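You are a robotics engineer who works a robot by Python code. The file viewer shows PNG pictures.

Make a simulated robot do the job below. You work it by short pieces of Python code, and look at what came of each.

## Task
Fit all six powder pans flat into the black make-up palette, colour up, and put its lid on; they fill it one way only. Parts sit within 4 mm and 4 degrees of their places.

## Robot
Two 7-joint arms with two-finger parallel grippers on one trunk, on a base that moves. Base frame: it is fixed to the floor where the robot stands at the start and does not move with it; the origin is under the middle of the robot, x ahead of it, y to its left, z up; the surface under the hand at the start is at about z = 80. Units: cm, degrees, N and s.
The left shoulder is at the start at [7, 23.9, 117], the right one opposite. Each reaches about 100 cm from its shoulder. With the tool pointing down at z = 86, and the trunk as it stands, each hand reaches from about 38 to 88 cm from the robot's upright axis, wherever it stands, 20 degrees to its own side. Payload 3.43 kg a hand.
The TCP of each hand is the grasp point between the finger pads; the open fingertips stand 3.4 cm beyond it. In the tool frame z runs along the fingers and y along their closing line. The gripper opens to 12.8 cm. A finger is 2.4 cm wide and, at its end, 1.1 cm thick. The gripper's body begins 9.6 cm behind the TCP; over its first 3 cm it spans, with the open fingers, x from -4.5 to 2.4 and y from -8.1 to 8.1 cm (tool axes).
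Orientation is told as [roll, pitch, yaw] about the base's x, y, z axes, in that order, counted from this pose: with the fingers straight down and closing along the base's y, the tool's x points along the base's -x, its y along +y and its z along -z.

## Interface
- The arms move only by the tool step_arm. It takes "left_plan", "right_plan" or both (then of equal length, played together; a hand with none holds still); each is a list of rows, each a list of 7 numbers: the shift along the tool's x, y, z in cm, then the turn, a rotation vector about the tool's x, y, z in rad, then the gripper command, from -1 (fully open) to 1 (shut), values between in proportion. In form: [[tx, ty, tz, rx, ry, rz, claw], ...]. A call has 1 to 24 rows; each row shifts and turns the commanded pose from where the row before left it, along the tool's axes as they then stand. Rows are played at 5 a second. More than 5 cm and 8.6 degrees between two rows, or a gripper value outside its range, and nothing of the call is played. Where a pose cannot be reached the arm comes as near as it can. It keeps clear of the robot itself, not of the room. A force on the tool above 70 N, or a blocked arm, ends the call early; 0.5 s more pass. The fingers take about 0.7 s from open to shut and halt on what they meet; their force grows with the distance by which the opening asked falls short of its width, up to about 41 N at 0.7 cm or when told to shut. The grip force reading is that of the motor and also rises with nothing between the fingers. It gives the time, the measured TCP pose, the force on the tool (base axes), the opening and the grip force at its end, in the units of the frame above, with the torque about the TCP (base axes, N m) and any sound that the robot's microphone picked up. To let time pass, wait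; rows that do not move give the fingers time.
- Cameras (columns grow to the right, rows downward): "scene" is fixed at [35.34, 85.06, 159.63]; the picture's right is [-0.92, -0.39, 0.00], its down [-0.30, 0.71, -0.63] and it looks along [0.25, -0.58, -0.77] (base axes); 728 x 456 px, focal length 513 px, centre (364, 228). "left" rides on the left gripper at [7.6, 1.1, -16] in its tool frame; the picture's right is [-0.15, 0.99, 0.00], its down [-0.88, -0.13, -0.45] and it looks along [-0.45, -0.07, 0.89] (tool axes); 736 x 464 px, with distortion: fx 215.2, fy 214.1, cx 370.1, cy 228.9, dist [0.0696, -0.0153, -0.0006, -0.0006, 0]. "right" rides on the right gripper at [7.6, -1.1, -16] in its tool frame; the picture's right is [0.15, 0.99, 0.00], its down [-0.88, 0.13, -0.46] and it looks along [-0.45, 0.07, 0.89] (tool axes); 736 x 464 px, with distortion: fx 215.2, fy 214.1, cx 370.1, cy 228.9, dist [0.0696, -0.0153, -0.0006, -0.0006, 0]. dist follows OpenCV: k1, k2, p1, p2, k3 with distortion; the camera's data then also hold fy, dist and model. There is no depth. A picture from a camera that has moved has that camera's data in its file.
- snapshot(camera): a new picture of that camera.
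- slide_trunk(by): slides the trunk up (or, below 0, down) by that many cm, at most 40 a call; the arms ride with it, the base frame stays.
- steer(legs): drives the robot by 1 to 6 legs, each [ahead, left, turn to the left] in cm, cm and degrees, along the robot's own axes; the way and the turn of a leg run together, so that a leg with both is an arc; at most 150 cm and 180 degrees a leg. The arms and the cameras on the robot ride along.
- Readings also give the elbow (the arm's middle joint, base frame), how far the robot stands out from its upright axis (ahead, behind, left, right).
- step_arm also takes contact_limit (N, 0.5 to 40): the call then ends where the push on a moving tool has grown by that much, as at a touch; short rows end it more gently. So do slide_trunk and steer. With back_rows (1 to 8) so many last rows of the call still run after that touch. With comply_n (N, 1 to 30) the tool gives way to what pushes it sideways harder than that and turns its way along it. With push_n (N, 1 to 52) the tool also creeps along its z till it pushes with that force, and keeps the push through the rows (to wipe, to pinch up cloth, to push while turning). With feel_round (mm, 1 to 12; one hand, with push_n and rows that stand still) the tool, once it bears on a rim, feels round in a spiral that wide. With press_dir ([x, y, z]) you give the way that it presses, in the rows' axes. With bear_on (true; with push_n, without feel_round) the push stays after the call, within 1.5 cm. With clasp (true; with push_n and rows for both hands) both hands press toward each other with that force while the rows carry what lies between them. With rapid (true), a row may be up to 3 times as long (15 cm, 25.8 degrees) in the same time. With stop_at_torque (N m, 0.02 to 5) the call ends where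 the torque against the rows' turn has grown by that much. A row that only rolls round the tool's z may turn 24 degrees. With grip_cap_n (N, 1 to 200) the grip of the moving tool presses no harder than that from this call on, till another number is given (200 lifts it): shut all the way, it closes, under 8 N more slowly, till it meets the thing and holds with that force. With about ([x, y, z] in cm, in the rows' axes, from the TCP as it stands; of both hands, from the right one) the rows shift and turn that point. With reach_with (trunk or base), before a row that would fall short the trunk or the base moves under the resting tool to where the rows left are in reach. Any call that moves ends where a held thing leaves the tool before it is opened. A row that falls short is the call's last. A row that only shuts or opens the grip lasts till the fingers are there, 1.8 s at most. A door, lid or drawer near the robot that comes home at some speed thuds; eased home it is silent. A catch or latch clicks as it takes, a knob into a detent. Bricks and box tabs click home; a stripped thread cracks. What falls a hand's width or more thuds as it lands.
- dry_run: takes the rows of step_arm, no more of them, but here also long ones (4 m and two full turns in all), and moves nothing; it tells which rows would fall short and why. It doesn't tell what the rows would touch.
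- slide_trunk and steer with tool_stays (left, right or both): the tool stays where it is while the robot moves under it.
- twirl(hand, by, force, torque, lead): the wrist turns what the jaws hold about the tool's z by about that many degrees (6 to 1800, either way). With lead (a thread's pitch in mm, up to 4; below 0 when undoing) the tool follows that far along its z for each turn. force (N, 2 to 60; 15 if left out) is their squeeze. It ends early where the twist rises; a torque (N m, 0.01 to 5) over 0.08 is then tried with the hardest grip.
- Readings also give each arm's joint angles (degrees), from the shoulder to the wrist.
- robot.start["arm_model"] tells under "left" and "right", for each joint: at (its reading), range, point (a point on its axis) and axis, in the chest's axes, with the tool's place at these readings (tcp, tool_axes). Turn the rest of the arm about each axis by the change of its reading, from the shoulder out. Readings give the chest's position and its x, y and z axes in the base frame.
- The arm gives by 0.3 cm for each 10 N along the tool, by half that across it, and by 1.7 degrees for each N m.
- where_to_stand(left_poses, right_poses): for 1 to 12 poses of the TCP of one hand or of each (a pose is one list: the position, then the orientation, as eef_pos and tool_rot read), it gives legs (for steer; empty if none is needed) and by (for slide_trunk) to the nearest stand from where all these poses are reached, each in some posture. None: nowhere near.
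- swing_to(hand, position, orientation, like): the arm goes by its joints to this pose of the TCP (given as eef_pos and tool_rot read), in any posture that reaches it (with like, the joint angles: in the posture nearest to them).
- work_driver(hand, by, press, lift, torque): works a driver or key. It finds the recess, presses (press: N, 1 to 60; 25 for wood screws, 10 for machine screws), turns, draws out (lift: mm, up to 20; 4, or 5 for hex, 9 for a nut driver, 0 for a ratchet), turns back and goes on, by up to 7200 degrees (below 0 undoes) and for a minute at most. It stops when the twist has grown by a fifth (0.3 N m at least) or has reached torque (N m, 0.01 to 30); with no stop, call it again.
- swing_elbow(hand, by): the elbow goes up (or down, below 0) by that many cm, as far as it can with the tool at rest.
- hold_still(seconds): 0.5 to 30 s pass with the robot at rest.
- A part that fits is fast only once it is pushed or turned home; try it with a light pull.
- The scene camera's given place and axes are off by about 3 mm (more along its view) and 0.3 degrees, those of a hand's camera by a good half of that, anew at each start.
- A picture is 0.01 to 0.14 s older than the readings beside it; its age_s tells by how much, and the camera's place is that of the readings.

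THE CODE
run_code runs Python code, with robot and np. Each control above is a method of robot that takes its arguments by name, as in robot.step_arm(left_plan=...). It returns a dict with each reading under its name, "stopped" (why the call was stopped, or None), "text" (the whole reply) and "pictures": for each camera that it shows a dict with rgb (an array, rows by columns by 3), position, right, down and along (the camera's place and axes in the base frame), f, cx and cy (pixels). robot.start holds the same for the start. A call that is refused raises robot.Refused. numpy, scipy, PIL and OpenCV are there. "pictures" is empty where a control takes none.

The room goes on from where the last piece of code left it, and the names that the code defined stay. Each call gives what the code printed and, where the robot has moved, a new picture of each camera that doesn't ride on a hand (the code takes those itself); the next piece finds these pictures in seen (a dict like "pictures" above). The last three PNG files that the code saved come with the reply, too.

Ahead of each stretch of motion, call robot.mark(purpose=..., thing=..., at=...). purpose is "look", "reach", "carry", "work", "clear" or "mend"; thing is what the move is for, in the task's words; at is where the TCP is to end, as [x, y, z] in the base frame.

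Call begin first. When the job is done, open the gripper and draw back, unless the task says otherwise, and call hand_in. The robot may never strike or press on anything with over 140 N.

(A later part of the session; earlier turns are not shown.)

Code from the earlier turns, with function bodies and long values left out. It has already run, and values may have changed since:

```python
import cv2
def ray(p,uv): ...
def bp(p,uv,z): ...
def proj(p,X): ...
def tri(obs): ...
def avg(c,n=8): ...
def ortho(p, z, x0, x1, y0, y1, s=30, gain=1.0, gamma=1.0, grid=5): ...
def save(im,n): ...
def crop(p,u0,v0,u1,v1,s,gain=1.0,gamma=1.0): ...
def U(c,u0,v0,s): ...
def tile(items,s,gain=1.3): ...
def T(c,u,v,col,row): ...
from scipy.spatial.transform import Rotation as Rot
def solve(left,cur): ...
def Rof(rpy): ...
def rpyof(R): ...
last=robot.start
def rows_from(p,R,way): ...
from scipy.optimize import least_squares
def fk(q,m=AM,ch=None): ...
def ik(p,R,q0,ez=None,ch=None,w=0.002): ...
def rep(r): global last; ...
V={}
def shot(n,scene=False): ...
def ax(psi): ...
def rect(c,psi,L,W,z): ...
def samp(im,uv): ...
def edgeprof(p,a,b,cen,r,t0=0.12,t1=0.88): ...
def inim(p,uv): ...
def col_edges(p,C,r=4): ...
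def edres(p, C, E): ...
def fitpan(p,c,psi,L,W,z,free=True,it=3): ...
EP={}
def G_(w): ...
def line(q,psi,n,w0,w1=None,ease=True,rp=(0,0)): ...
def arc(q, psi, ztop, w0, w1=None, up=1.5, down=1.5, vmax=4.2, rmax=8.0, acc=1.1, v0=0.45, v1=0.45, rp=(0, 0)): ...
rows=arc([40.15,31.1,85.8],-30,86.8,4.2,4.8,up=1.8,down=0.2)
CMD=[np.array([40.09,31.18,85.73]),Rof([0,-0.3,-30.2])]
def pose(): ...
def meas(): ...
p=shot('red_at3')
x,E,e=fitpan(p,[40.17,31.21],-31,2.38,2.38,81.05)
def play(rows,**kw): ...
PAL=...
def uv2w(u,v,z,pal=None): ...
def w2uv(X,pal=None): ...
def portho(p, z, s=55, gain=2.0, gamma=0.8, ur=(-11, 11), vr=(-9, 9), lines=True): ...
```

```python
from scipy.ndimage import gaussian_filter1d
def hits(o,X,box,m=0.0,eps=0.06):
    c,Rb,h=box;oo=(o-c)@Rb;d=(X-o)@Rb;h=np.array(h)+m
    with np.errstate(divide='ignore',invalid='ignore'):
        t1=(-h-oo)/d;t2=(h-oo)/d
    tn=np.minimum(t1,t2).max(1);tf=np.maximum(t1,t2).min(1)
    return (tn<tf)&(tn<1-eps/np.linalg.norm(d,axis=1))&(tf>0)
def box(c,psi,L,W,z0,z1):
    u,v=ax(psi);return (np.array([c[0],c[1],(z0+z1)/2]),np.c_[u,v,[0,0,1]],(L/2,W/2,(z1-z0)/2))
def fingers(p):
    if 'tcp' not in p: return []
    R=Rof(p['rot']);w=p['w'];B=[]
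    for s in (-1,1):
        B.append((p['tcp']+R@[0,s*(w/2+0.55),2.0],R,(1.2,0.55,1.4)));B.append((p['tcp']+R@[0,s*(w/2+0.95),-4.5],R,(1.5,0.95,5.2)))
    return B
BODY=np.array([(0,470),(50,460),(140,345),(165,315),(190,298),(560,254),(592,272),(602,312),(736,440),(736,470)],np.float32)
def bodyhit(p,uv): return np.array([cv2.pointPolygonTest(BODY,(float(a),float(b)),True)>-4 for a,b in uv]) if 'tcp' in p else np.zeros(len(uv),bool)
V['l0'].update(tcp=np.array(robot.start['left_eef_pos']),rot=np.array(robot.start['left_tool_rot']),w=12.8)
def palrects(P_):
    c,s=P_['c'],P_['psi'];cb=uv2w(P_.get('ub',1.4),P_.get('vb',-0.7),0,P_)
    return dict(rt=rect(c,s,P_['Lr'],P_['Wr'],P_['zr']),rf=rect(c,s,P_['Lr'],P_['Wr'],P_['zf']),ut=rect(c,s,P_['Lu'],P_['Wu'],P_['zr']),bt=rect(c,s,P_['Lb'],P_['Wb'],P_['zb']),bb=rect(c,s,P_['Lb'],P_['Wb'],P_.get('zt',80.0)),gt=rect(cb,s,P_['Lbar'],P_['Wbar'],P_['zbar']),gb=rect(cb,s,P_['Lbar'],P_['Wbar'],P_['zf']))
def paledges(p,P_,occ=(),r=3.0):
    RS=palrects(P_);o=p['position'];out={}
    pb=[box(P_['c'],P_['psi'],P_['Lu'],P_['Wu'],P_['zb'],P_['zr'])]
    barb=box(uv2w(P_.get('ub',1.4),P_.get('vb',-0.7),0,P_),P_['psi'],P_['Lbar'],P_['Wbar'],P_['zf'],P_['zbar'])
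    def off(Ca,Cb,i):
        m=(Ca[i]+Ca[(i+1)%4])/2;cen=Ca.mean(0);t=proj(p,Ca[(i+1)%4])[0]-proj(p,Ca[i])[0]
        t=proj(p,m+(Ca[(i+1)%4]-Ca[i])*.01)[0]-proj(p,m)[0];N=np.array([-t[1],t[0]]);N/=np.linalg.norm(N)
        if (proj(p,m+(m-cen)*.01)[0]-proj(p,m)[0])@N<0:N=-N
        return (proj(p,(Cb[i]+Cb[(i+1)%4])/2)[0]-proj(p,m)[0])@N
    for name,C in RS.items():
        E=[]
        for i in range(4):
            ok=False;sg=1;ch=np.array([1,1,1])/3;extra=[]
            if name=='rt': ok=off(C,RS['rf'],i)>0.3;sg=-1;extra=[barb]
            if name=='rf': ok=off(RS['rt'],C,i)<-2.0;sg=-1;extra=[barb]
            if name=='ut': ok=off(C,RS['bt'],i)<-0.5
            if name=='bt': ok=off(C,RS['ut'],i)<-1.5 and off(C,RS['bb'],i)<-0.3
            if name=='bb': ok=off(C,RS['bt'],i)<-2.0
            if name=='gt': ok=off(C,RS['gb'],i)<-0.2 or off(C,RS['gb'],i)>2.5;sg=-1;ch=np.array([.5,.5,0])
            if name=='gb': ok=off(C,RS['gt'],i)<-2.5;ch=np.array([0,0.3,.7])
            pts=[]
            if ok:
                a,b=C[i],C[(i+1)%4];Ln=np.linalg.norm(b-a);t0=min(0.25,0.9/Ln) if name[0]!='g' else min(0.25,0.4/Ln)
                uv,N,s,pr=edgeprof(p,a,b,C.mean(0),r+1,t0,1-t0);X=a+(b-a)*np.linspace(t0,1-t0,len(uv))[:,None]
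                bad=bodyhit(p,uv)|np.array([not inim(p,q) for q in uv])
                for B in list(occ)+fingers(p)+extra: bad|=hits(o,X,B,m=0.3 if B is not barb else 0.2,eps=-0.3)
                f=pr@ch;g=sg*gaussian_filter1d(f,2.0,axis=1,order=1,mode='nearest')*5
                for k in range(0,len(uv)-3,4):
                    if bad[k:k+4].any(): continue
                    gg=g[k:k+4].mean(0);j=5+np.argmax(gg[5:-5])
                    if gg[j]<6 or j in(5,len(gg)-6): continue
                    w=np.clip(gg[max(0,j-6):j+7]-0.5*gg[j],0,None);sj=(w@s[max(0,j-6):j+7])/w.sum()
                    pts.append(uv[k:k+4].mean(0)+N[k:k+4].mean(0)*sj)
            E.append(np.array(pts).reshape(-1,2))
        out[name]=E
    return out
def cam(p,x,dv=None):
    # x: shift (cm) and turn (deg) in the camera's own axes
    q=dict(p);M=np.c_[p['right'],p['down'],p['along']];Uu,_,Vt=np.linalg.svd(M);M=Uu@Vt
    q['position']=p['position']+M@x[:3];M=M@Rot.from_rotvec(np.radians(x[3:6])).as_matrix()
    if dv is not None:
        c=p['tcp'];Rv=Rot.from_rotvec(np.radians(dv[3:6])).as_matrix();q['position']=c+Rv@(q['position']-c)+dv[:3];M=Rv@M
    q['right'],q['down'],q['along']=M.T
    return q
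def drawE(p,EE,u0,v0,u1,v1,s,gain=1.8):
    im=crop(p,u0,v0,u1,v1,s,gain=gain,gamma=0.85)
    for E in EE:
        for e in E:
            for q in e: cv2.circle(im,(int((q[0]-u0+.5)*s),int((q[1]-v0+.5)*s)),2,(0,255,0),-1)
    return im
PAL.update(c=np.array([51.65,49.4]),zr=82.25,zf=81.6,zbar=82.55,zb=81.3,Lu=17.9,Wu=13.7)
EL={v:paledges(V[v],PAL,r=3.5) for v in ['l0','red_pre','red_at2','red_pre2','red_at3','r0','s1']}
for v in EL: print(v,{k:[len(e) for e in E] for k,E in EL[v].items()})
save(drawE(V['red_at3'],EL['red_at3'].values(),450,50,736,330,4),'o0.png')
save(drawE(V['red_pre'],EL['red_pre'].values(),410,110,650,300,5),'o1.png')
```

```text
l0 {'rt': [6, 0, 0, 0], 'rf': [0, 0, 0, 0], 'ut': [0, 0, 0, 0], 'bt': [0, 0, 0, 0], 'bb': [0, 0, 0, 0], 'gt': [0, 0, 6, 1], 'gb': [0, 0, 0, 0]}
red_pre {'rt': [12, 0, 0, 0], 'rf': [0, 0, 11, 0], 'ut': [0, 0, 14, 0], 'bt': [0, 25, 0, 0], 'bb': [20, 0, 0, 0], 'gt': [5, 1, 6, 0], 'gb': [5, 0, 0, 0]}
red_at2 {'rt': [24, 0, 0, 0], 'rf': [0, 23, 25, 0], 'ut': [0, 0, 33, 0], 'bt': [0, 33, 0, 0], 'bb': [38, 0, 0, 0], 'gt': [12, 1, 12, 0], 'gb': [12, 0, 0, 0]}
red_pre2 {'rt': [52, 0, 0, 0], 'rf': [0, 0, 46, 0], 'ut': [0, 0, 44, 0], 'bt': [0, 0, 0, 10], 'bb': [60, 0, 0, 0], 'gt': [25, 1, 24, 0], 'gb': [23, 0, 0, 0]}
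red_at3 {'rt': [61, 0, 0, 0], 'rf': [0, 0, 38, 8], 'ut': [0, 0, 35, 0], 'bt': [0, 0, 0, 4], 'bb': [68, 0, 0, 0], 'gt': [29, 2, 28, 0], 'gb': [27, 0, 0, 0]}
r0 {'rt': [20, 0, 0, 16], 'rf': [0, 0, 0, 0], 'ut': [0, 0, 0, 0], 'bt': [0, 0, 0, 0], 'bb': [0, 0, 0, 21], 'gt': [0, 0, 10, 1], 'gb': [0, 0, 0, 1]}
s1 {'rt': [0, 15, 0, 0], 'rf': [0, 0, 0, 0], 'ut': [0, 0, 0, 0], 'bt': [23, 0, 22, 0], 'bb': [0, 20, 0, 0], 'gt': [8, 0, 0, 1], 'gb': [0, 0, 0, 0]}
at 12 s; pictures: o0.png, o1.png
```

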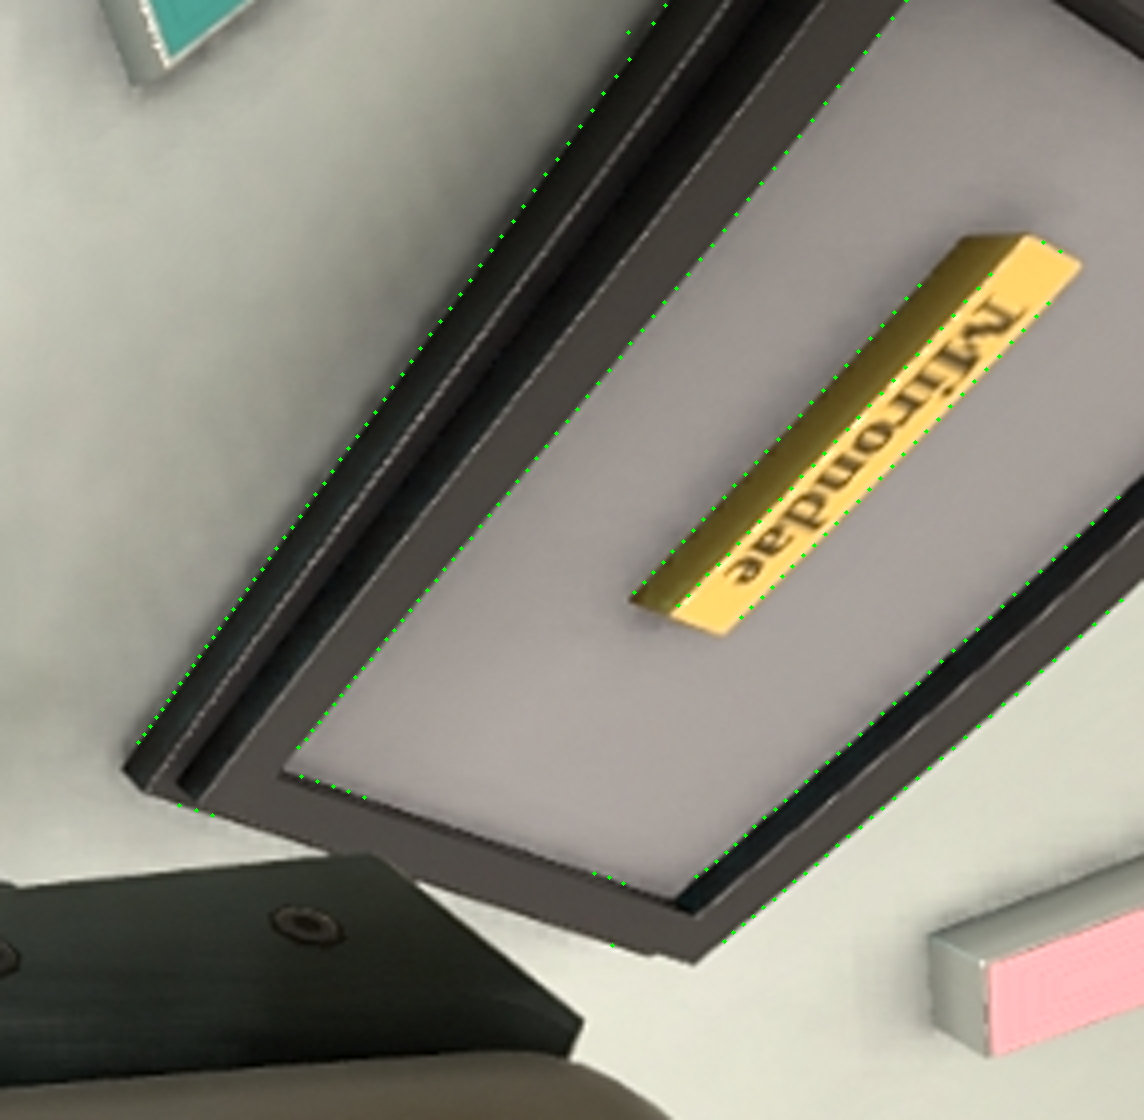

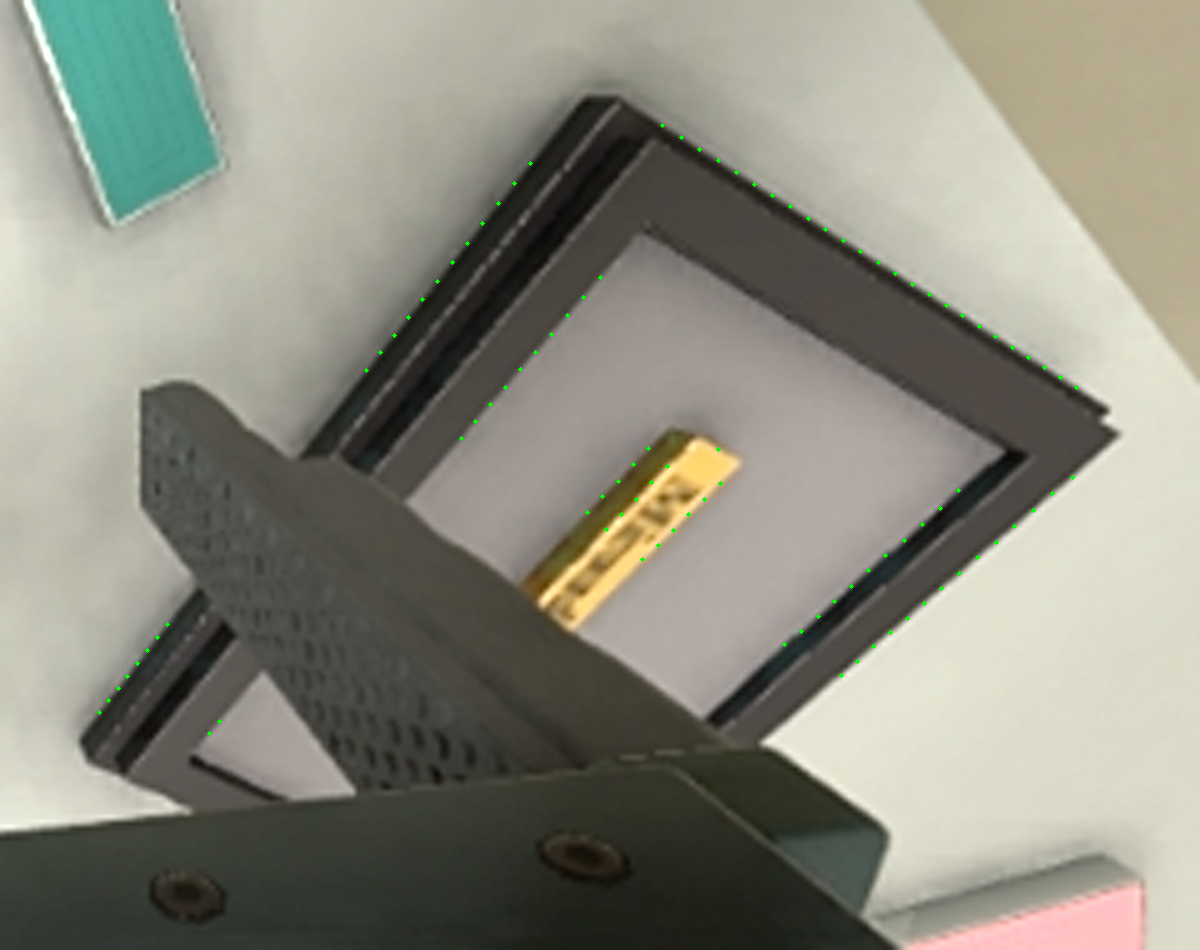

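```python
NC={'red':(2,2),'red2':(2,2),'teal':(4,2),'pink':(7,3),'tan':(7,4),'brown':(4,3),'purple':(5,2)}
OBJ={'red':[36.9,36.05,-25.2],'red2':[40.17,31.22,-31],'teal':[34.58,45.55,86.6],'pink':[70.9,55.8,-5.3],'tan':[81,38.3,38.4],'brown':[53.7,22.5,38.1],'purple':[54.7,4.8,-17.4]}
OZ={k:'t' for k in OBJ}
def addpan(v,k,z=81.05):
    a=OBJ[k];n=NC[k];x,E,e=fitpan(V[v],a[:2],a[2],n[0]*1.4-.42,n[1]*1.4-.42,z);EP[v,k]=E;print(v,k,x.round(2),[len(i) for i in E],round(e,2))
for v,k in [('red_at2','teal'),('red_pre2','teal'),('red_at3','teal'),('red_pre2','red2'),('red_at3','red2')]: addpan(v,k)
CAL={'left':np.zeros(6),'right':np.zeros(6),'scene':np.zeros(6)};DV={};GL=dict(hp=1.03,pitch=1.4,d=0.42)
def camname(v): return 'scene' if 'dist' not in V[v] else ('left' if 'tcp' in V[v] else 'right')
def cv_(v): return cam(V[v],CAL[camname(v)],DV.get(v))
PK=['psi','Lr','Wr','Lu','Wu','Lb','Wb','zr','zb','zf','zbar','Lbar','Wbar','ub','vb','zt']
PAL.update(ub=1.4,vb=-0.7,zt=80.03)
def lines_(v,E):
    # normalised camera rays, thinned to at most 8 a side
    p=dict(V[v],right=np.array([1.,0,0]),down=np.array([0,1.,0]),along=np.array([0,0,1.]));out=[]
    for e in E:
        if len(e)==0: out.append(None);continue
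        d=ray(p,e);d/=np.linalg.norm(d,axis=1)[:,None];out.append((d,min(1,np.sqrt(6/len(e)))))
    return out
def res_(q,C,Ls):
    M=np.c_[q['right'],q['down'],q['along']];Cc=(C-q['position'])@M;Nn=np.cross(Cc,np.roll(Cc,-1,0));Nn/=np.linalg.norm(Nn,axis=1)[:,None]
    return [L[0]@Nn[i]*q['f']*L[1] for i,L in enumerate(Ls) if L is not None]
def BA(verbose=True,sp=0.03,sr=0.05):
    views=sorted({v for v,k in EP}|set(EL));lv=[v for v in views if camname(v)=='left'];objs=sorted({k for v,k in EP})
    LP={vk:lines_(vk[0],E) for vk,E in EP.items()};LL={v:{k:lines_(v,E) for k,E in EL[v].items()} for v in EL}
    x0=np.r_[CAL['left'],CAL['right'],CAL['scene'],PAL['c'],[PAL[k] for k in PK],GL['hp'],GL['pitch'],GL['d'],np.ravel([OBJ[k] for k in objs]),np.ravel([DV.get(v,np.zeros(6)) for v in lv])]
    def un(x):
        cal={'left':x[:6],'right':x[6:12],'scene':x[12:18]};P_=dict(zip(PK,x[20:20+len(PK)]));P_['c']=x[18:20];i=20+len(PK)
        g=dict(hp=x[i],pitch=x[i+1],d=x[i+2]);i+=3;ob=dict(zip(objs,x[i:i+3*len(objs)].reshape(-1,3)));i+=3*len(objs)
        return cal,P_,g,ob,dict(zip(lv,x[i:].reshape(-1,6)))
    def f(x,det=None):
        cal,P_,g,ob,dv=un(x);Q={v:cam(V[v],cal[camname(v)],dv.get(v)) for v in views};RS=palrects(P_);r=[]
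        for (v,k),Ls in LP.items():
            z=(P_['zt'] if OZ[k]=='t' else P_['zf'])+g['hp']
            rr=res_(Q[v],rect(ob[k][:2],ob[k][2],NC[k][0]*g['pitch']-g['d'],NC[k][1]*g['pitch']-g['d'],z),Ls);r+=[a/0.25 for a in rr]
            if det is not None: det.append((v,k,[round(float(a.mean()),2) for a in rr]))
        for v in LL:
            for k,Ls in LL[v].items():
                rr=res_(Q[v],RS[k],Ls);r+=[a/(0.6 if k=='bb' else 0.3) for a in rr]
                if det is not None and rr: det.append((v,k,[round(float(a.mean()),2) for a in rr]))
        r+=[cal['left']/([.15]*3+[.2]*3),cal['right']/([.2]*3+[.3]*3),cal['scene']/([.3,.3,.6]+[.3]*3),[(P_['zt']-80.03)/.03,(g['hp']-1.02)/.1,(P_['Lr']-P_['Wr']-3*g['pitch'])/.05,(P_['Lu']-P_['Lr']-P_['Wu']+P_['Wr'])/.05,(P_['Lb']-P_['Lr']-P_['Wb']+P_['Wr'])/.05,(P_['Lbar']-P_['Wbar']-4*g['pitch'])/.05,(P_['ub']-g['pitch'])/.05,(P_['vb']+g['pitch']/2)/.05,(P_['zb']-81.2)/.3]]
        r+=[d/([sp]*3+[sr]*3) for d in dv.values()]
        return np.concatenate(r)
    s=least_squares(f,x0,loss='soft_l1',f_scale=1.5,x_scale=0.1,max_nfev=25)
    cal,P_,g,ob,dv=un(s.x);CAL.update(cal);PAL.update(P_);GL.update(g);OBJ.update(ob);DV.update(dv)
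    for k in CAL: print(k,CAL[k].round(3))
    print({k:np.round(v,2).tolist() for k,v in PAL.items()},{k:round(float(v),3) for k,v in GL.items()});print({k:v.round(2).tolist() for k,v in ob.items()})
    for v in dv: print(v,dv[v].round(2))
    if verbose:
        det=[];f(s.x,det);print([d for d in det if np.abs(d[2]).max()>0.25])
import time;t=time.time();BA();print(time.time()-t)
```

```text
red_at2 teal [34.57 45.57 86.66  5.21  2.4 ] [52, 30, 55, 26] 0.05
red_pre2 teal [34.65 45.71 86.68  5.18  2.42] [63, 0, 38, 31] 0.03
red_at3 teal [34.64 45.74 86.72  5.18  2.41] [55, 0, 22, 36] 0.02
red_pre2 red2 [ 40.17  31.21 -30.99   2.37   2.39] [18, 16, 17, 16] 0.09
red_at3 red2 [ 40.17  31.24 -31.03   2.36   2.39] [20, 18, 18, 18] 0.08
left [ 0.085  0.053  0.166  0.056  0.106 -0.128]
right [ 0.121 -0.006  0.133  0.003 -0.044  0.085]
scene [-0.283  0.25   0.12  -0.172  0.195 -0.079]
{'c': [51.72, 49.57], 'psi': 30.92, 'Lr': 15.37, 'Wr': 11.19, 'Lu': 18.16, 'Wu': 13.98, 'Lb': 19.03, 'Wb': 14.87, 'zr': 82.02, 'zb': 81.02, 'zf': 81.59, 'zbar': 82.43, 'Lbar': 6.95, 'Wbar': 1.31, 'ub': 1.4, 'vb': -0.73, 'zt': 80.04} {'hp': 0.951, 'pitch': 1.42, 'd': 0.465}
{'brown': [53.59, 22.82, 38.06], 'pink': [70.92, 56.18, -5.45], 'purple': [54.71, 4.94, -17.44], 'red': [37.1, 36.06, -24.86], 'red2': [40.29, 31.22, -30.88], 'tan': [81.02, 38.6, 38.27], 'teal': [34.72, 45.65, 86.91]}
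l0 [-0.02 -0.    0.    0.01  0.03  0.07]
red_at2 [ 0.02  0.05  0.03  0.02 -0.01 -0.03]
red_at3 [-0.01 -0.06 -0.02 -0.03  0.01  0.  ]
red_pre [ 0.01  0.04  0.    0.02 -0.01 -0.  ]
red_pre2 [-0.01 -0.04 -0.03 -0.03 -0.   -0.02]
[('s1', 'teal', [0.21, 0.46, 0.24, 0.42])]
22.314557790756226
at 12 s; pictures: none, as the robot has not moved
```

```python
robot.mark(purpose='reach',thing='red powder pan',at=[40.2,31.22,83.75])
play(line([40.25,31.2,83.8],-31,1,4.2,3.6)+[[0,0,0,0,0,0,1]]*2,grip_cap_n=12)
p=shot('red_grip')
x,E,e=fitpan(cv_('red_grip'),[40.25,31.21],-31,2.38,2.38,81.0);print(x.round(2),[len(i) for i in E],e)
save(crop(p,320,170,420,250,12,gain=1.4),'left.png')
```

```text
t 13.8 pos [40.19, 31.26, 83.76] rot [-0.3, 0.1, -31.1] F [0.2, -0.1, -0.3] T [-0.02, 0.0, -0.04] w 2.67 gf 9.0 q [50.9, 63.9, -61.9, 137.3, 73.3, -96.4, 37.2] stop None
  > left joints allow a turn about the tool's z of: [210.0, -140.0]
  err [-0.06  0.06 -0.04] [-0.3  0.1 -0.1]
[ 40.26  31.17 -31.2    2.31   2.4 ] [19, 18, 18, 18] 0.12092066383566108
at 14 s; pictures: scene, left.png
```

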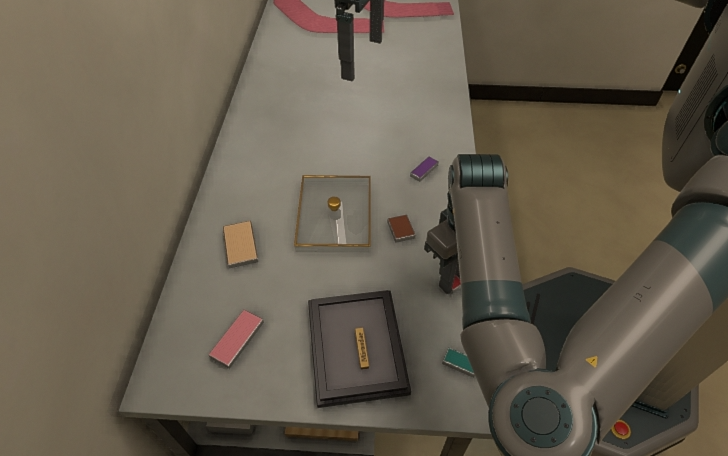

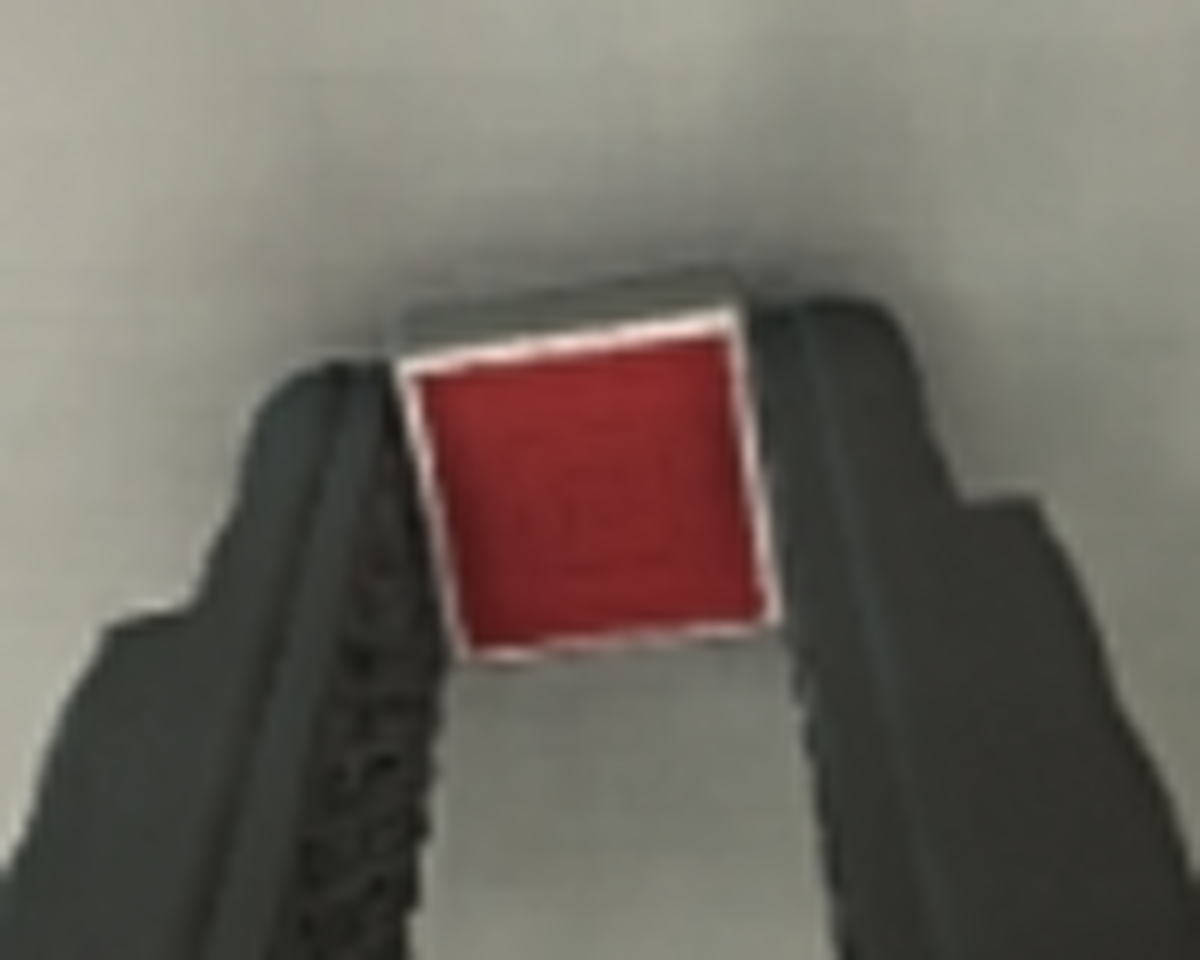

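```python
tg=uv2w(-3.55,0,86.7);print(tg)
robot.mark(purpose='carry',thing='red powder pan',at=[round(tg[0],2),round(tg[1],2),85.3])
rows=arc(tg,30.85-90,88.6,0,0,up=2.0,down=0.6);print(len(rows),robot.dry_run(left_plan=rows)['text'])
play(rows)
p=shot('red_hov')
save(crop(p,200,0,540,300,4,gain=1.8),'left.png')
save(portho(cv_('red_hov'),82.03),'o0.png')
```

```text
[53.54752665 46.52649165 86.7       ]
9 every row is in reach
t 16.1 pos [53.54, 46.59, 86.56] rot [-0.4, -0.1, -59.1] F [0.0, -0.4, 0.5] T [-0.02, -0.01, 0.04] w 2.67 gf 8.8 q [57.3, 68.0, -57.7, 106.0, 79.3, -94.6, -24.9] stop None
  > left joints allow a turn about the tool's z of: [140.0, -200.0]
  err [-0.01  0.06 -0.14] [-0.4  -0.1   0.05]
at 16 s; pictures: scene, left.png, o0.png
```

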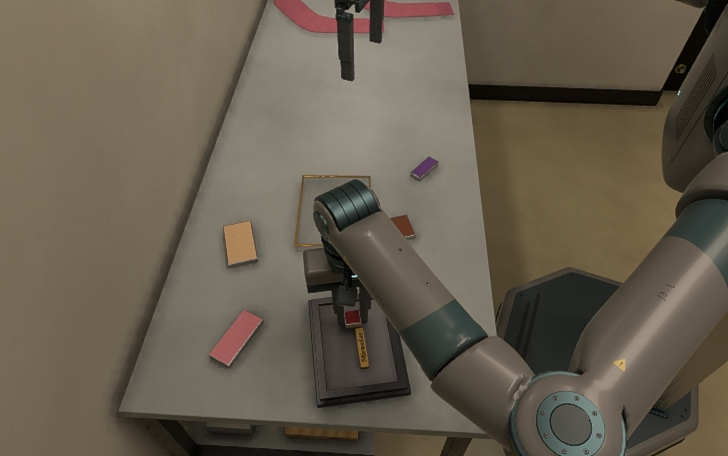

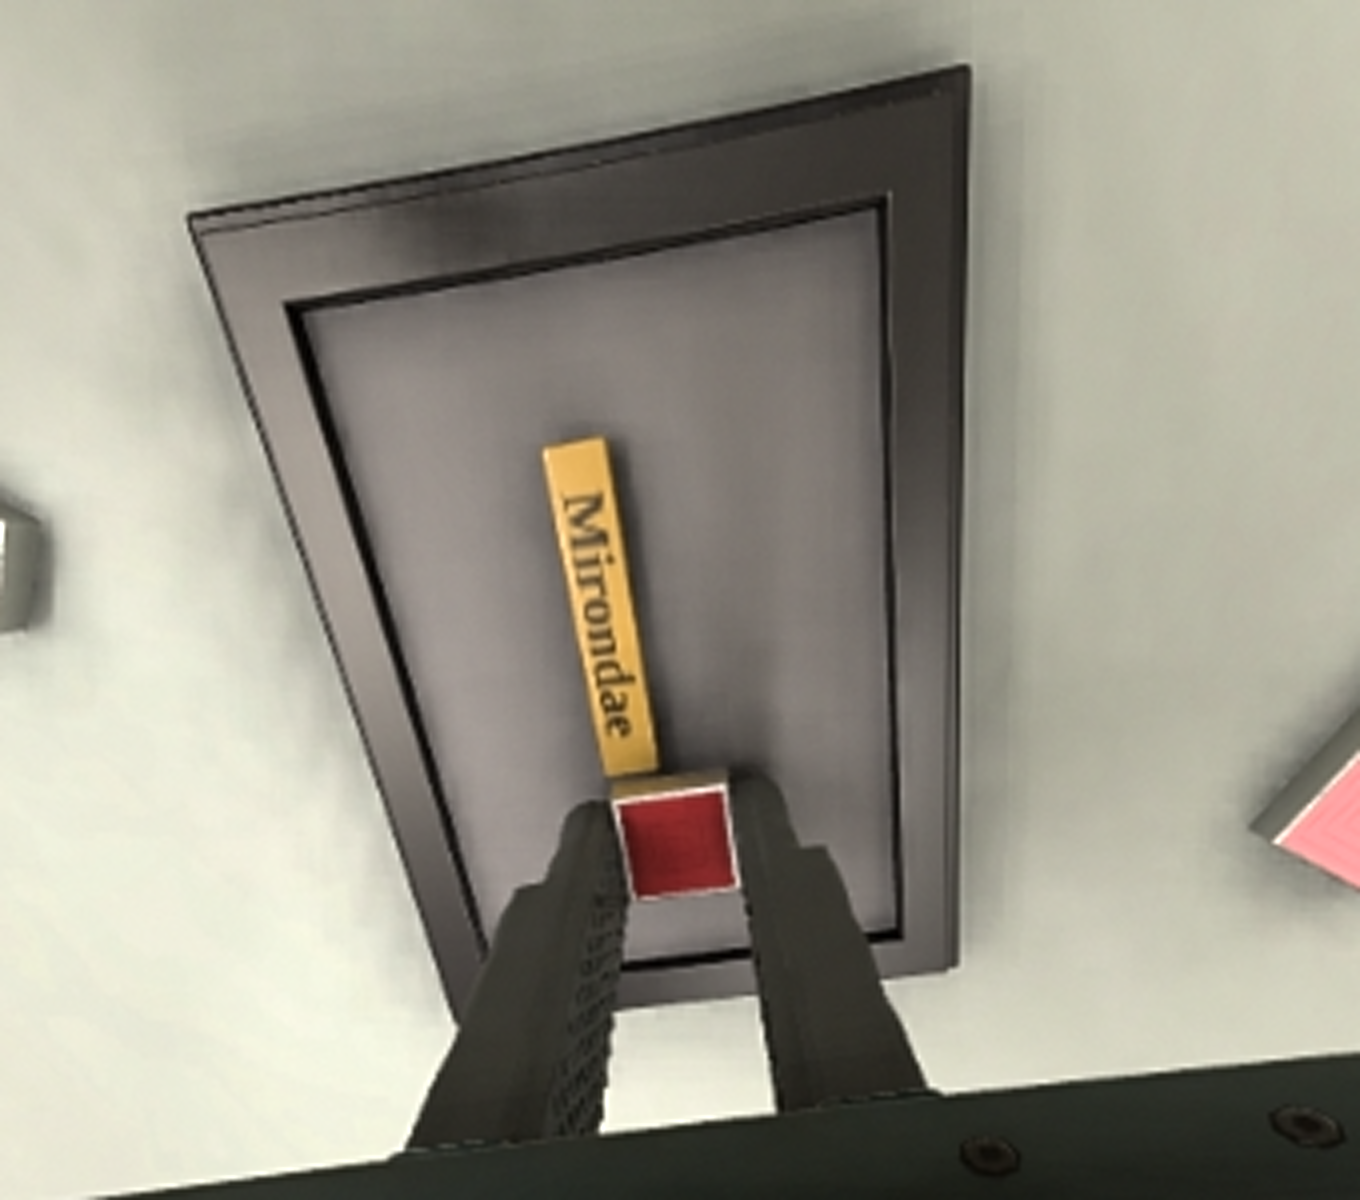

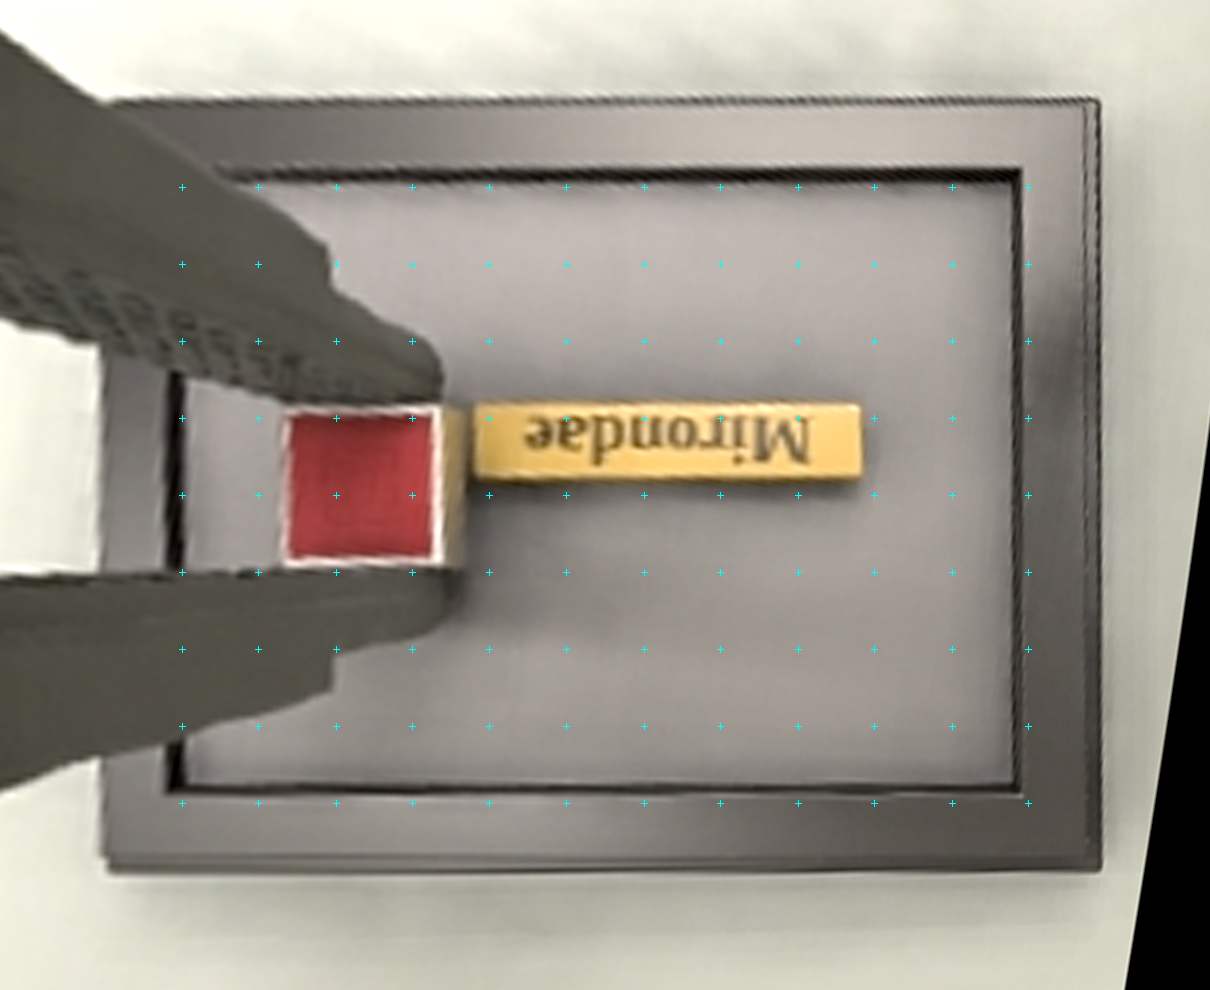

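```python
from scipy.special import erf
def palrects(P_):
    c,s=P_['c'],P_['psi'];cb=uv2w(P_.get('ub',1.4),P_.get('vb',-0.7),0,P_)
    return dict(rt=rect(c,s,P_['Lr'],P_['Wr'],P_['zr']),rf=rect(c,s,P_['Lr'],P_['Wr'],P_['zf']),rm=rect(c,s,P_['Lr'],P_['Wr'],(P_['zf']+P_['zr'])/2),ut=rect(c,s,P_['Lu'],P_['Wu'],P_['zr']),bt=rect(c,s,P_['Lb'],P_['Wb'],P_['zb']),bb=rect(c,s,P_['Lb'],P_['Wb'],P_.get('zt',80.0)),gt=rect(cb,s,P_['Lbar'],P_['Wbar'],P_['zbar']),gb=rect(cb,s,P_['Lbar'],P_['Wbar'],P_['zf']))
def paledges(p,P_,occ=(),r=3.0):
    RS=palrects(P_);o=p['position'];out={}
    barb=box(uv2w(P_.get('ub',1.4),P_.get('vb',-0.7),0,P_),P_['psi'],P_['Lbar'],P_['Wbar'],P_['zf'],P_['zbar'])
    def off(Ca,Cb,i):
        m=(Ca[i]+Ca[(i+1)%4])/2;cen=Ca.mean(0)
        t=proj(p,m+(Ca[(i+1)%4]-Ca[i])*.01)[0]-proj(p,m)[0];N=np.array([-t[1],t[0]]);N/=np.linalg.norm(N)
        if (proj(p,m+(m-cen)*.01)[0]-proj(p,m)[0])@N<0:N=-N
        return (proj(p,(Cb[i]+Cb[(i+1)%4])/2)[0]-proj(p,m)[0])@N
    for name,C in RS.items():
        E=[]
        for i in range(4):
            ok=False;sg=1;ch=np.array([1,1,1])/3;extra=[];wl=-off(RS['rt'],RS['rf'],i)
            if name=='rt':
                extra=[barb]
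                if wl<-0.3: ok=True;sg=-1
                elif wl>3: ok=True;sg=1
            if name=='rf': ok=wl>3;sg=-1;extra=[barb]
            if name=='rm': ok=0.7<wl<=3;extra=[barb]
            if name=='ut': ok=off(C,RS['bt'],i)<-0.5
            if name=='bt': ok=off(C,RS['ut'],i)<-1.0 and off(C,RS['bb'],i)<-0.3
            if name=='bb': ok=off(C,RS['bt'],i)<-2.0
            if name=='gt': ok=off(C,RS['gb'],i)<0.5 or off(C,RS['gb'],i)>2.5;sg=-1;ch=np.array([.5,.5,0])
            if name=='gb': ok=off(C,RS['gt'],i)<-2.5;ch=np.array([0,0.3,.7])
            pts=[]
            if ok:
                a,b=C[i],C[(i+1)%4];Ln=np.linalg.norm(b-a);t0=min(0.25,0.7/Ln) if name[0]!='g' else min(0.18,0.4/Ln)
                uv,N,s,pr=edgeprof(p,a,b,C.mean(0),r+(1 if name!='rm' else 3),t0,1-t0);X=a+(b-a)*np.linspace(t0,1-t0,len(uv))[:,None]
                bad=bodyhit(p,uv)|np.array([not inim(p,q) for q in uv])
                for B in list(occ)+fingers(p)+extra: bad|=hits(o,X,B,m=0.3 if B is not barb else 0.2,eps=-0.3)
                f=pr@ch;g=sg*gaussian_filter1d(f,2.0,axis=1,order=1,mode='nearest')*5
                for k in range(0,len(uv)-3,4):
                    if bad[k:k+4].any(): continue
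                    if name=='rm':
                        ff=f[k:k+4].mean(0);best=None
                        for s0 in np.arange(-r,r,0.05):
                            m=np.abs(s-s0)<wl/2+2.0;c1=.5+.5*erf((s[m]-s0+wl/2)/(0.7*1.414));c2=.5+.5*erf((s[m]-s0-wl/2)/(0.7*1.414))
                            Am=np.c_[1-c1,c2];y=ff[m]-15*(c1-c2);co=np.linalg.lstsq(Am,y,rcond=None)[0];e=np.mean((Am@co-y)**2)
                            if co.min()>25 and (best is None or e<best[0]): best=(e,s0)
                        if best is None: continue
                        sj=best[1]
                    else:
                        gg=g[k:k+4].mean(0);j=5+np.argmax(gg[5:-5])
                        if gg[j]<6 or j in(5,len(gg)-6): continue
                        w=np.clip(gg[max(0,j-6):j+7]-0.5*gg[j],0,None);sj=(w@s[max(0,j-6):j+7])/w.sum()
                    pts.append(uv[k:k+4].mean(0)+N[k:k+4].mean(0)*sj)
            E.append(np.array(pts).reshape(-1,2))
        out[name]=E
    return out
def fitpal(v,occ=(),c0=None,rs=(4,2.5,2.0),use=None):
    q=cv_(v);x=np.r_[PAL['c'] if c0 is None else c0,PAL['psi'],0,0,0]
    def mk(x):
        P_=dict(PAL,c=x[:2],psi=x[2]);return P_,cam(q,np.zeros(6),np.r_[0,0,x[3],x[4],x[5],0])
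    for r in rs:
        P_,qq=mk(x);E=paledges(qq,P_,occ,r);Ls={k:lines_(v,e) for k,e in E.items() if use is None or k in use}
        def f(x):
            P_,qq=mk(x);RS=palrects(P_)
            return np.concatenate([a/(0.6 if k=='bb' else 0.3) for k in Ls for a in res_(qq,RS[k],Ls[k])]+[x[3:]/[.08,.15,.15]])
        x=least_squares(f,x,loss='soft_l1',x_scale=0.1).x
    P_,qq=mk(x);RS=palrects(P_)
    print(v,'pal',x.round(2),{k:[(i,round(float(a.mean()),2)) for i,a in zip([i for i,L in enumerate(Ls[k]) if L is not None],res_(qq,RS[k],Ls[k]))] for k in Ls})
    return P_,qq,E
PAL.update(Lr=15.55,Wr=11.35,zf=81.5,zr=82.05)
p=V['red_hov'];held=box(p['tcp'],-59.1,2.7,2.7,p['tcp'][2]-3.73,p['tcp'][2]-2.73)
P_,qq,E=fitpal('red_hov',[held],c0=uv2w(-.2,-.25,0)[:2]);EL['red_hov']=E
save(drawE(p,E.values(),230,0,460,270,5),'o0.png')
for v in ['red_pre','red_at2','red_pre2','red_at3','l0']: EL[v]=fitpal(v,rs=(2.5,2))[2]
for v in ['r0','s1']: EL[v]=paledges(cv_(v),PAL,r=2.0)
t=time.time();BA(sp=0.08,sr=0.12);print(time.time()-t)
```

```text
red_hov pal [ 5.166e+01  4.925e+01  3.114e+01  1.100e-01 -2.000e-02 -2.800e-01] {'rt': [], 'rf': [], 'rm': [(0, -0.1), (1, 0.06), (2, 0.04), (3, -0.19)], 'ut': [(3, 0.26)], 'bt': [(1, -0.05), (2, -0.01)], 'bb': [], 'gt': [(0, 0.13), (1, 0.18)], 'gb': []}
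red_pre pal [ 5.180e+01  4.960e+01  3.098e+01  2.000e-02  3.000e-02 -7.000e-02] {'rt': [(0, 0.02), (2, -0.01)], 'rf': [(2, -0.09)], 'rm': [(1, 0.07)], 'ut': [(2, 0.13)], 'bt': [(1, -0.06)], 'bb': [(0, -0.08)], 'gt': [(0, -0.18), (1, -0.01), (2, 0.02)], 'gb': [(0, 0.37)]}
red_at2 pal [ 5.179e+01  4.959e+01  3.100e+01  1.000e-02 -1.000e-02 -6.000e-02] {'rt': [(0, 0.04), (2, -0.02)], 'rf': [(2, -0.06)], 'rm': [(1, 0.09)], 'ut': [(2, 0.07)], 'bt': [(1, -0.07)], 'bb': [(0, -0.11)], 'gt': [(0, -0.15), (1, -0.05), (2, 0.08)], 'gb': [(0, 0.27)]}
red_pre2 pal [5.180e+01 4.968e+01 3.094e+01 8.000e-02 4.000e-02 5.000e-02] {'rt': [(0, -0.0), (1, -0.26), (2, -0.03)], 'rf': [(1, 0.03), (2, -0.04)], 'rm': [(3, 0.01)], 'ut': [(1, 0.19), (2, 0.06)], 'bt': [], 'bb': [(0, -0.09)], 'gt': [(0, -0.07), (1, 0.04), (2, 0.05), (3, 0.05)], 'gb': [(0, 0.2)]}
red_at3 pal [51.8  49.66 30.89  0.06  0.06  0.06] {'rt': [(0, 0.01), (1, -0.41), (2, -0.03)], 'rf': [(1, 0.08), (2, -0.05)], 'rm': [(3, 0.01)], 'ut': [(1, 0.37), (2, 0.06)], 'bt': [], 'bb': [(0, -0.1)], 'gt': [(0, -0.08), (1, 0.07), (2, 0.06), (3, 0.04)], 'gb': [(0, 0.18)]}
l0 pal [ 5.190e+01  4.958e+01  3.065e+01  1.100e-01  5.000e-02 -2.400e-01] {'rt': [(0, 0.33)], 'rf': [], 'rm': [(2, 0.11), (3, -0.0)], 'ut': [], 'bt': [], 'bb': [], 'gt': [(2, 0.04), (3, 0.02)], 'gb': []}
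left [-0.027 -0.059  0.062  0.049 -0.001 -0.083]
right [ 0.101 -0.179  0.017  0.043 -0.033  0.07 ]
scene [-0.199  0.241  0.185 -0.17   0.284 -0.095]
{'c': [51.47, 49.45], 'psi': 30.87, 'Lr': 15.42, 'Wr': 11.25, 'Lu': 17.85, 'Wu': 13.69, 'Lb': 18.85, 'Wb': 14.67, 'zr': 82.17, 'zb': 81.3, 'zf': 81.62, 'zbar': 82.46, 'Lbar': 6.9, 'Wbar': 1.3, 'ub': 1.39, 'vb': -0.67, 'zt': 80.04} {'hp': 1.008, 'pitch': 1.418, 'd': 0.463}
{'brown': [53.36, 22.75, 38.05], 'pink': [70.68, 56.08, -5.46], 'purple': [54.48, 4.89, -17.43], 'red': [36.9, 35.98, -24.88], 'red2': [40.07, 31.14, -30.97], 'tan': [80.76, 38.52, 38.25], 'teal': [34.53, 45.57, 86.81]}
l0 [-0.05  0.02  0.    0.12  0.04  0.17]
red_at2 [0.03 0.01 0.03 0.03 0.01 0.04]
red_at3 [-0.02 -0.12 -0.01 -0.05  0.02 -0.01]
red_hov [ 0.04  0.1  -0.02 -0.01 -0.01 -0.1 ]
red_pre [ 0.03  0.02 -0.01 -0.02  0.02  0.03]
red_pre2 [-0.02 -0.09 -0.02 -0.07 -0.   -0.06]
[('s1', 'teal', [0.2, 0.48, 0.24, 0.4]), ('l0', 'rt', [0.38]), ('red_at3', 'rt', [-0.02, -0.29, 0.01])]
18.255452394485474
at 16 s; pictures: o0.png
```

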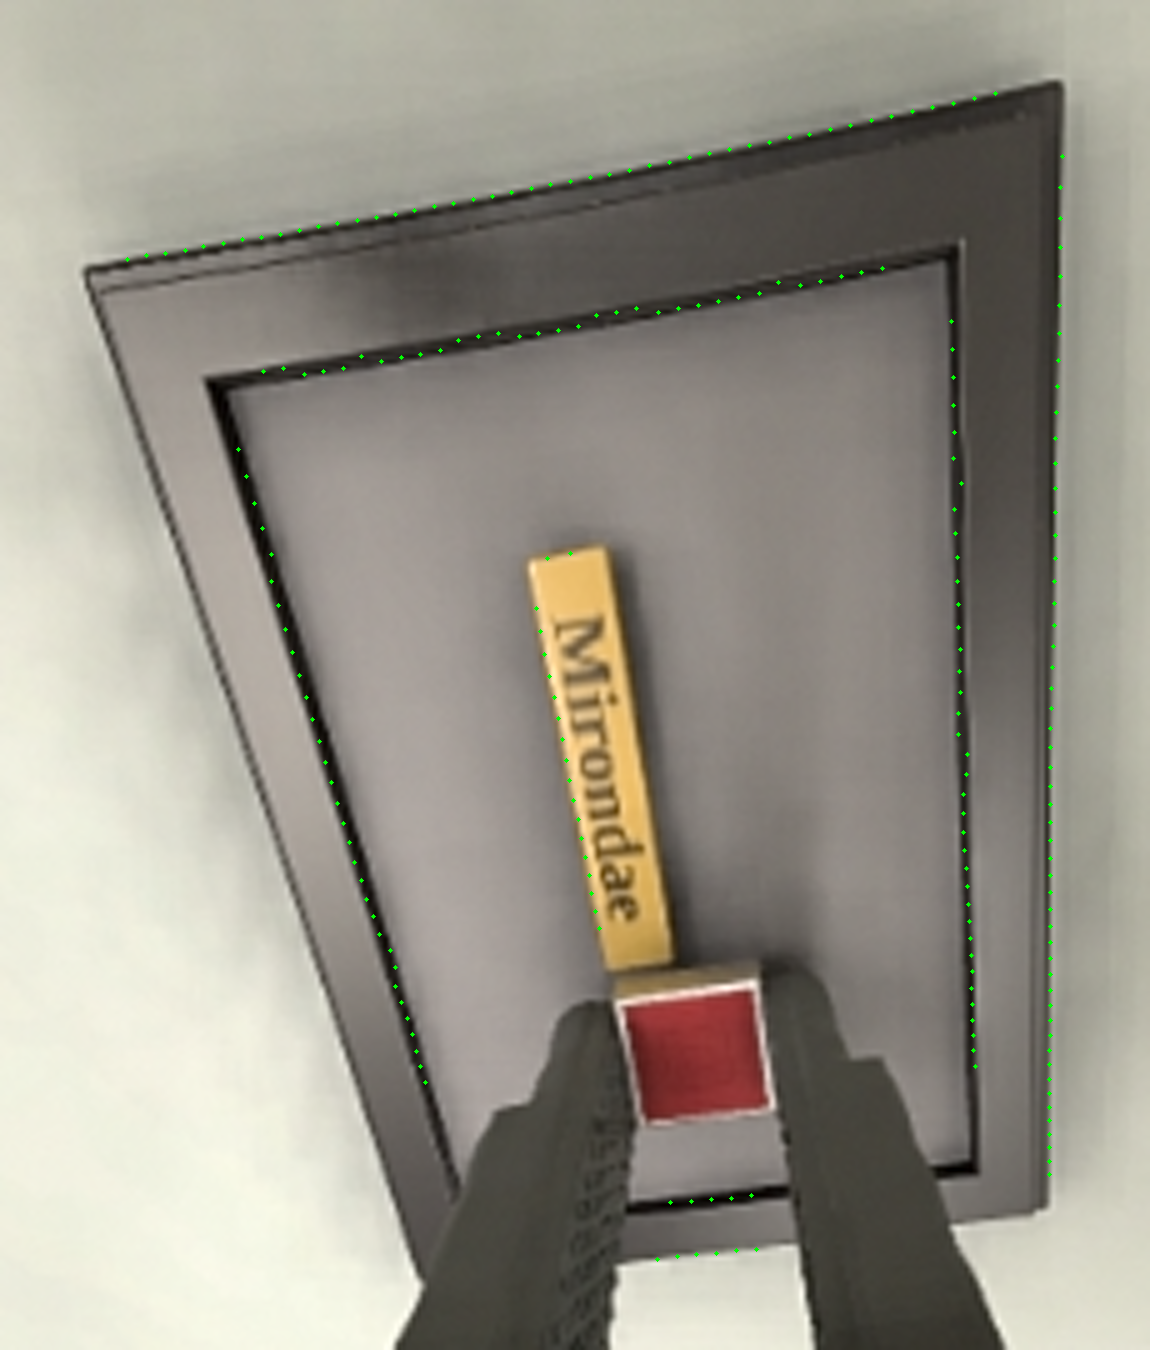

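```python
import inspect
np.set_printoptions(suppress=True,linewidth=160)
def paledges(p,P_,occ=(),r=3.0):
    RS=palrects(P_);o=p['position'];out={}
    barb=box(uv2w(P_.get('ub',1.4),P_.get('vb',-0.7),0,P_),P_['psi'],P_['Lbar'],P_['Wbar'],P_['zf'],P_['zbar'])
    def off(Ca,Cb,i):
        m=(Ca[i]+Ca[(i+1)%4])/2;cen=Ca.mean(0)
        t=proj(p,m+(Ca[(i+1)%4]-Ca[i])*.01)[0]-proj(p,m)[0];N=np.array([-t[1],t[0]]);N/=np.linalg.norm(N)
        if (proj(p,m+(m-cen)*.01)[0]-proj(p,m)[0])@N<0:N=-N
        return (proj(p,(Cb[i]+Cb[(i+1)%4])/2)[0]-proj(p,m)[0])@N
    for name,C in RS.items():
        E=[]
        for i in range(4):
            ok=False;sg=1;ch=np.array([1,1,1])/3;extra=[];wl=-off(RS['rt'],RS['rf'],i)
            if name=='rt':
                extra=[barb]
                if wl<-0.3: ok=True;sg=-1
                elif wl>3: ok=True;sg=1
            if name=='rf': ok=wl>3;sg=-1;extra=[barb]
            if name=='rm': ok=0.7<wl<=3;extra=[barb]
            if name=='ut': ok=off(C,RS['bt'],i)<-0.5
            if name=='bt': ok=off(C,RS['ut'],i)<-1.0 and off(C,RS['bb'],i)<-0.3
            if name=='bb': ok=off(C,RS['bt'],i)<-2.0
            if name=='gt': ok=off(C,RS['gb'],i)<0.5 or off(C,RS['gb'],i)>2.5;sg=-1;ch=np.array([.5,.5,0])
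            if name=='gb': ok=off(C,RS['gt'],i)<-2.5;ch=np.array([0,0.3,.7])
            pts=[]
            if ok:
                a,b=C[i],C[(i+1)%4];Ln=np.linalg.norm(b-a);t0=min(0.25,0.7/Ln) if name[0]!='g' else min(0.18,0.4/Ln)
                uv,N,s,pr=edgeprof(p,a,b,C.mean(0),r+(1 if name!='rm' else 3),t0,1-t0);X=a+(b-a)*np.linspace(t0,1-t0,len(uv))[:,None]
                bad=bodyhit(p,uv)|np.array([not inim(p,q) for q in uv])
                for B in list(occ)+fingers(p)+extra: bad|=hits(o,X,B,m=0.3 if B is not barb else 0.2,eps=-0.3)
                f=pr@ch;g=sg*gaussian_filter1d(f,2.0,axis=1,order=1,mode='nearest')*5
                for k in range(0,len(uv)-3,4):
                    if bad[k:k+4].any(): continue
                    if name=='rm':
                        ff=f[k:k+4].mean(0);j=14+np.argmin(ff[14:-14]);a_,b_=ff[j-13],ff[j+13]
                        if min(a_,b_)-ff[j]<8: continue
                        ta,tb=(a_+ff[j])/2,(b_+ff[j])/2;ja=j;jb=j
                        while ff[ja]<ta: ja-=1
                        while ff[jb]<tb: jb+=1
                        sj=(s[ja]+0.2*(ff[ja]-ta)/(ff[ja]-ff[ja+1])+s[jb]-0.2*(ff[jb]-tb)/(ff[jb]-ff[jb-1]))/2
                    else:
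                        gg=g[k:k+4].mean(0);j=5+np.argmax(gg[5:-5])
                        if gg[j]<6 or j in(5,len(gg)-6): continue
                        w=np.clip(gg[max(0,j-6):j+7]-0.5*gg[j],0,None);sj=(w@s[max(0,j-6):j+7])/w.sum()
                    pts.append(uv[k:k+4].mean(0)+N[k:k+4].mean(0)*sj)
            E.append(np.array(pts).reshape(-1,2))
        out[name]=E
    return out
CELL={'purple':(0,0,2,5),'brown':(0,5,4,3),'pink':(2,0,7,3),'red':(2,3,2,2),'tan':(4,4,7,4),'teal':(9,0,2,4)}
def cellc(k):
    i,j,a,b=CELL[k];return np.array([(i+a/2-5.5)*1.4,(j+b/2-4)*1.4])
def pdim(k): return NC[k][0]*1.4-.42,NC[k][1]*1.4-.42
def heldfit(v,k,dz,qq=None):
    p=V[v];qq=qq or cv_(v);R=Rof(p['rot']);c=p['tcp']+R@[0,0,dz]
    x,E,e=fitpan(qq,c[:2],p['rot'][2],*pdim(k),c[2]+qq['position'][2]-cam(p,CAL['left'])['position'][2]);return x,E,e,c
P_,qq,E=fitpal('red_hov',[held]);EL['red_hov']=E
x,Eh,e,c=heldfit('red_hov','red',2.72,qq);print(x.round(2),e,c.round(2))
print('pan uv',w2uv(x[:2],P_).round(3),'target',cellc('red'),'dpsi',x[2]+90-P_['psi'])
x2,_,_,c2=heldfit('red_grip','red',2.72);print(x2.round(2),c2.round(2))
save(drawE(V['red_hov'],list(E.values())+[Eh],230,0,460,270,5),'o0.png')
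```

```text
red_hov pal [51.46 49.45 30.81  0.01 -0.01  0.15] {'rt': [], 'rf': [], 'rm': [(0, 0.0), (1, -0.03), (2, 0.0), (3, -0.07)], 'ut': [], 'bt': [(0, 0.05), (1, -0.01), (2, 0.0)], 'bb': [], 'gt': [(0, -0.06), (1, 0.18)], 'gb': []}
[ 53.44  46.55 -59.94   2.31   2.43] 0.13038853291468364 [53.53 46.58 83.84]
pan uv [-3.505  0.224] target [-3.5  0. ] dpsi -0.7556848554844073
[ 40.05  31.15 -31.27   2.31   2.4 ] [40.18 31.25 81.04]
at 16 s; pictures: o0.png
```

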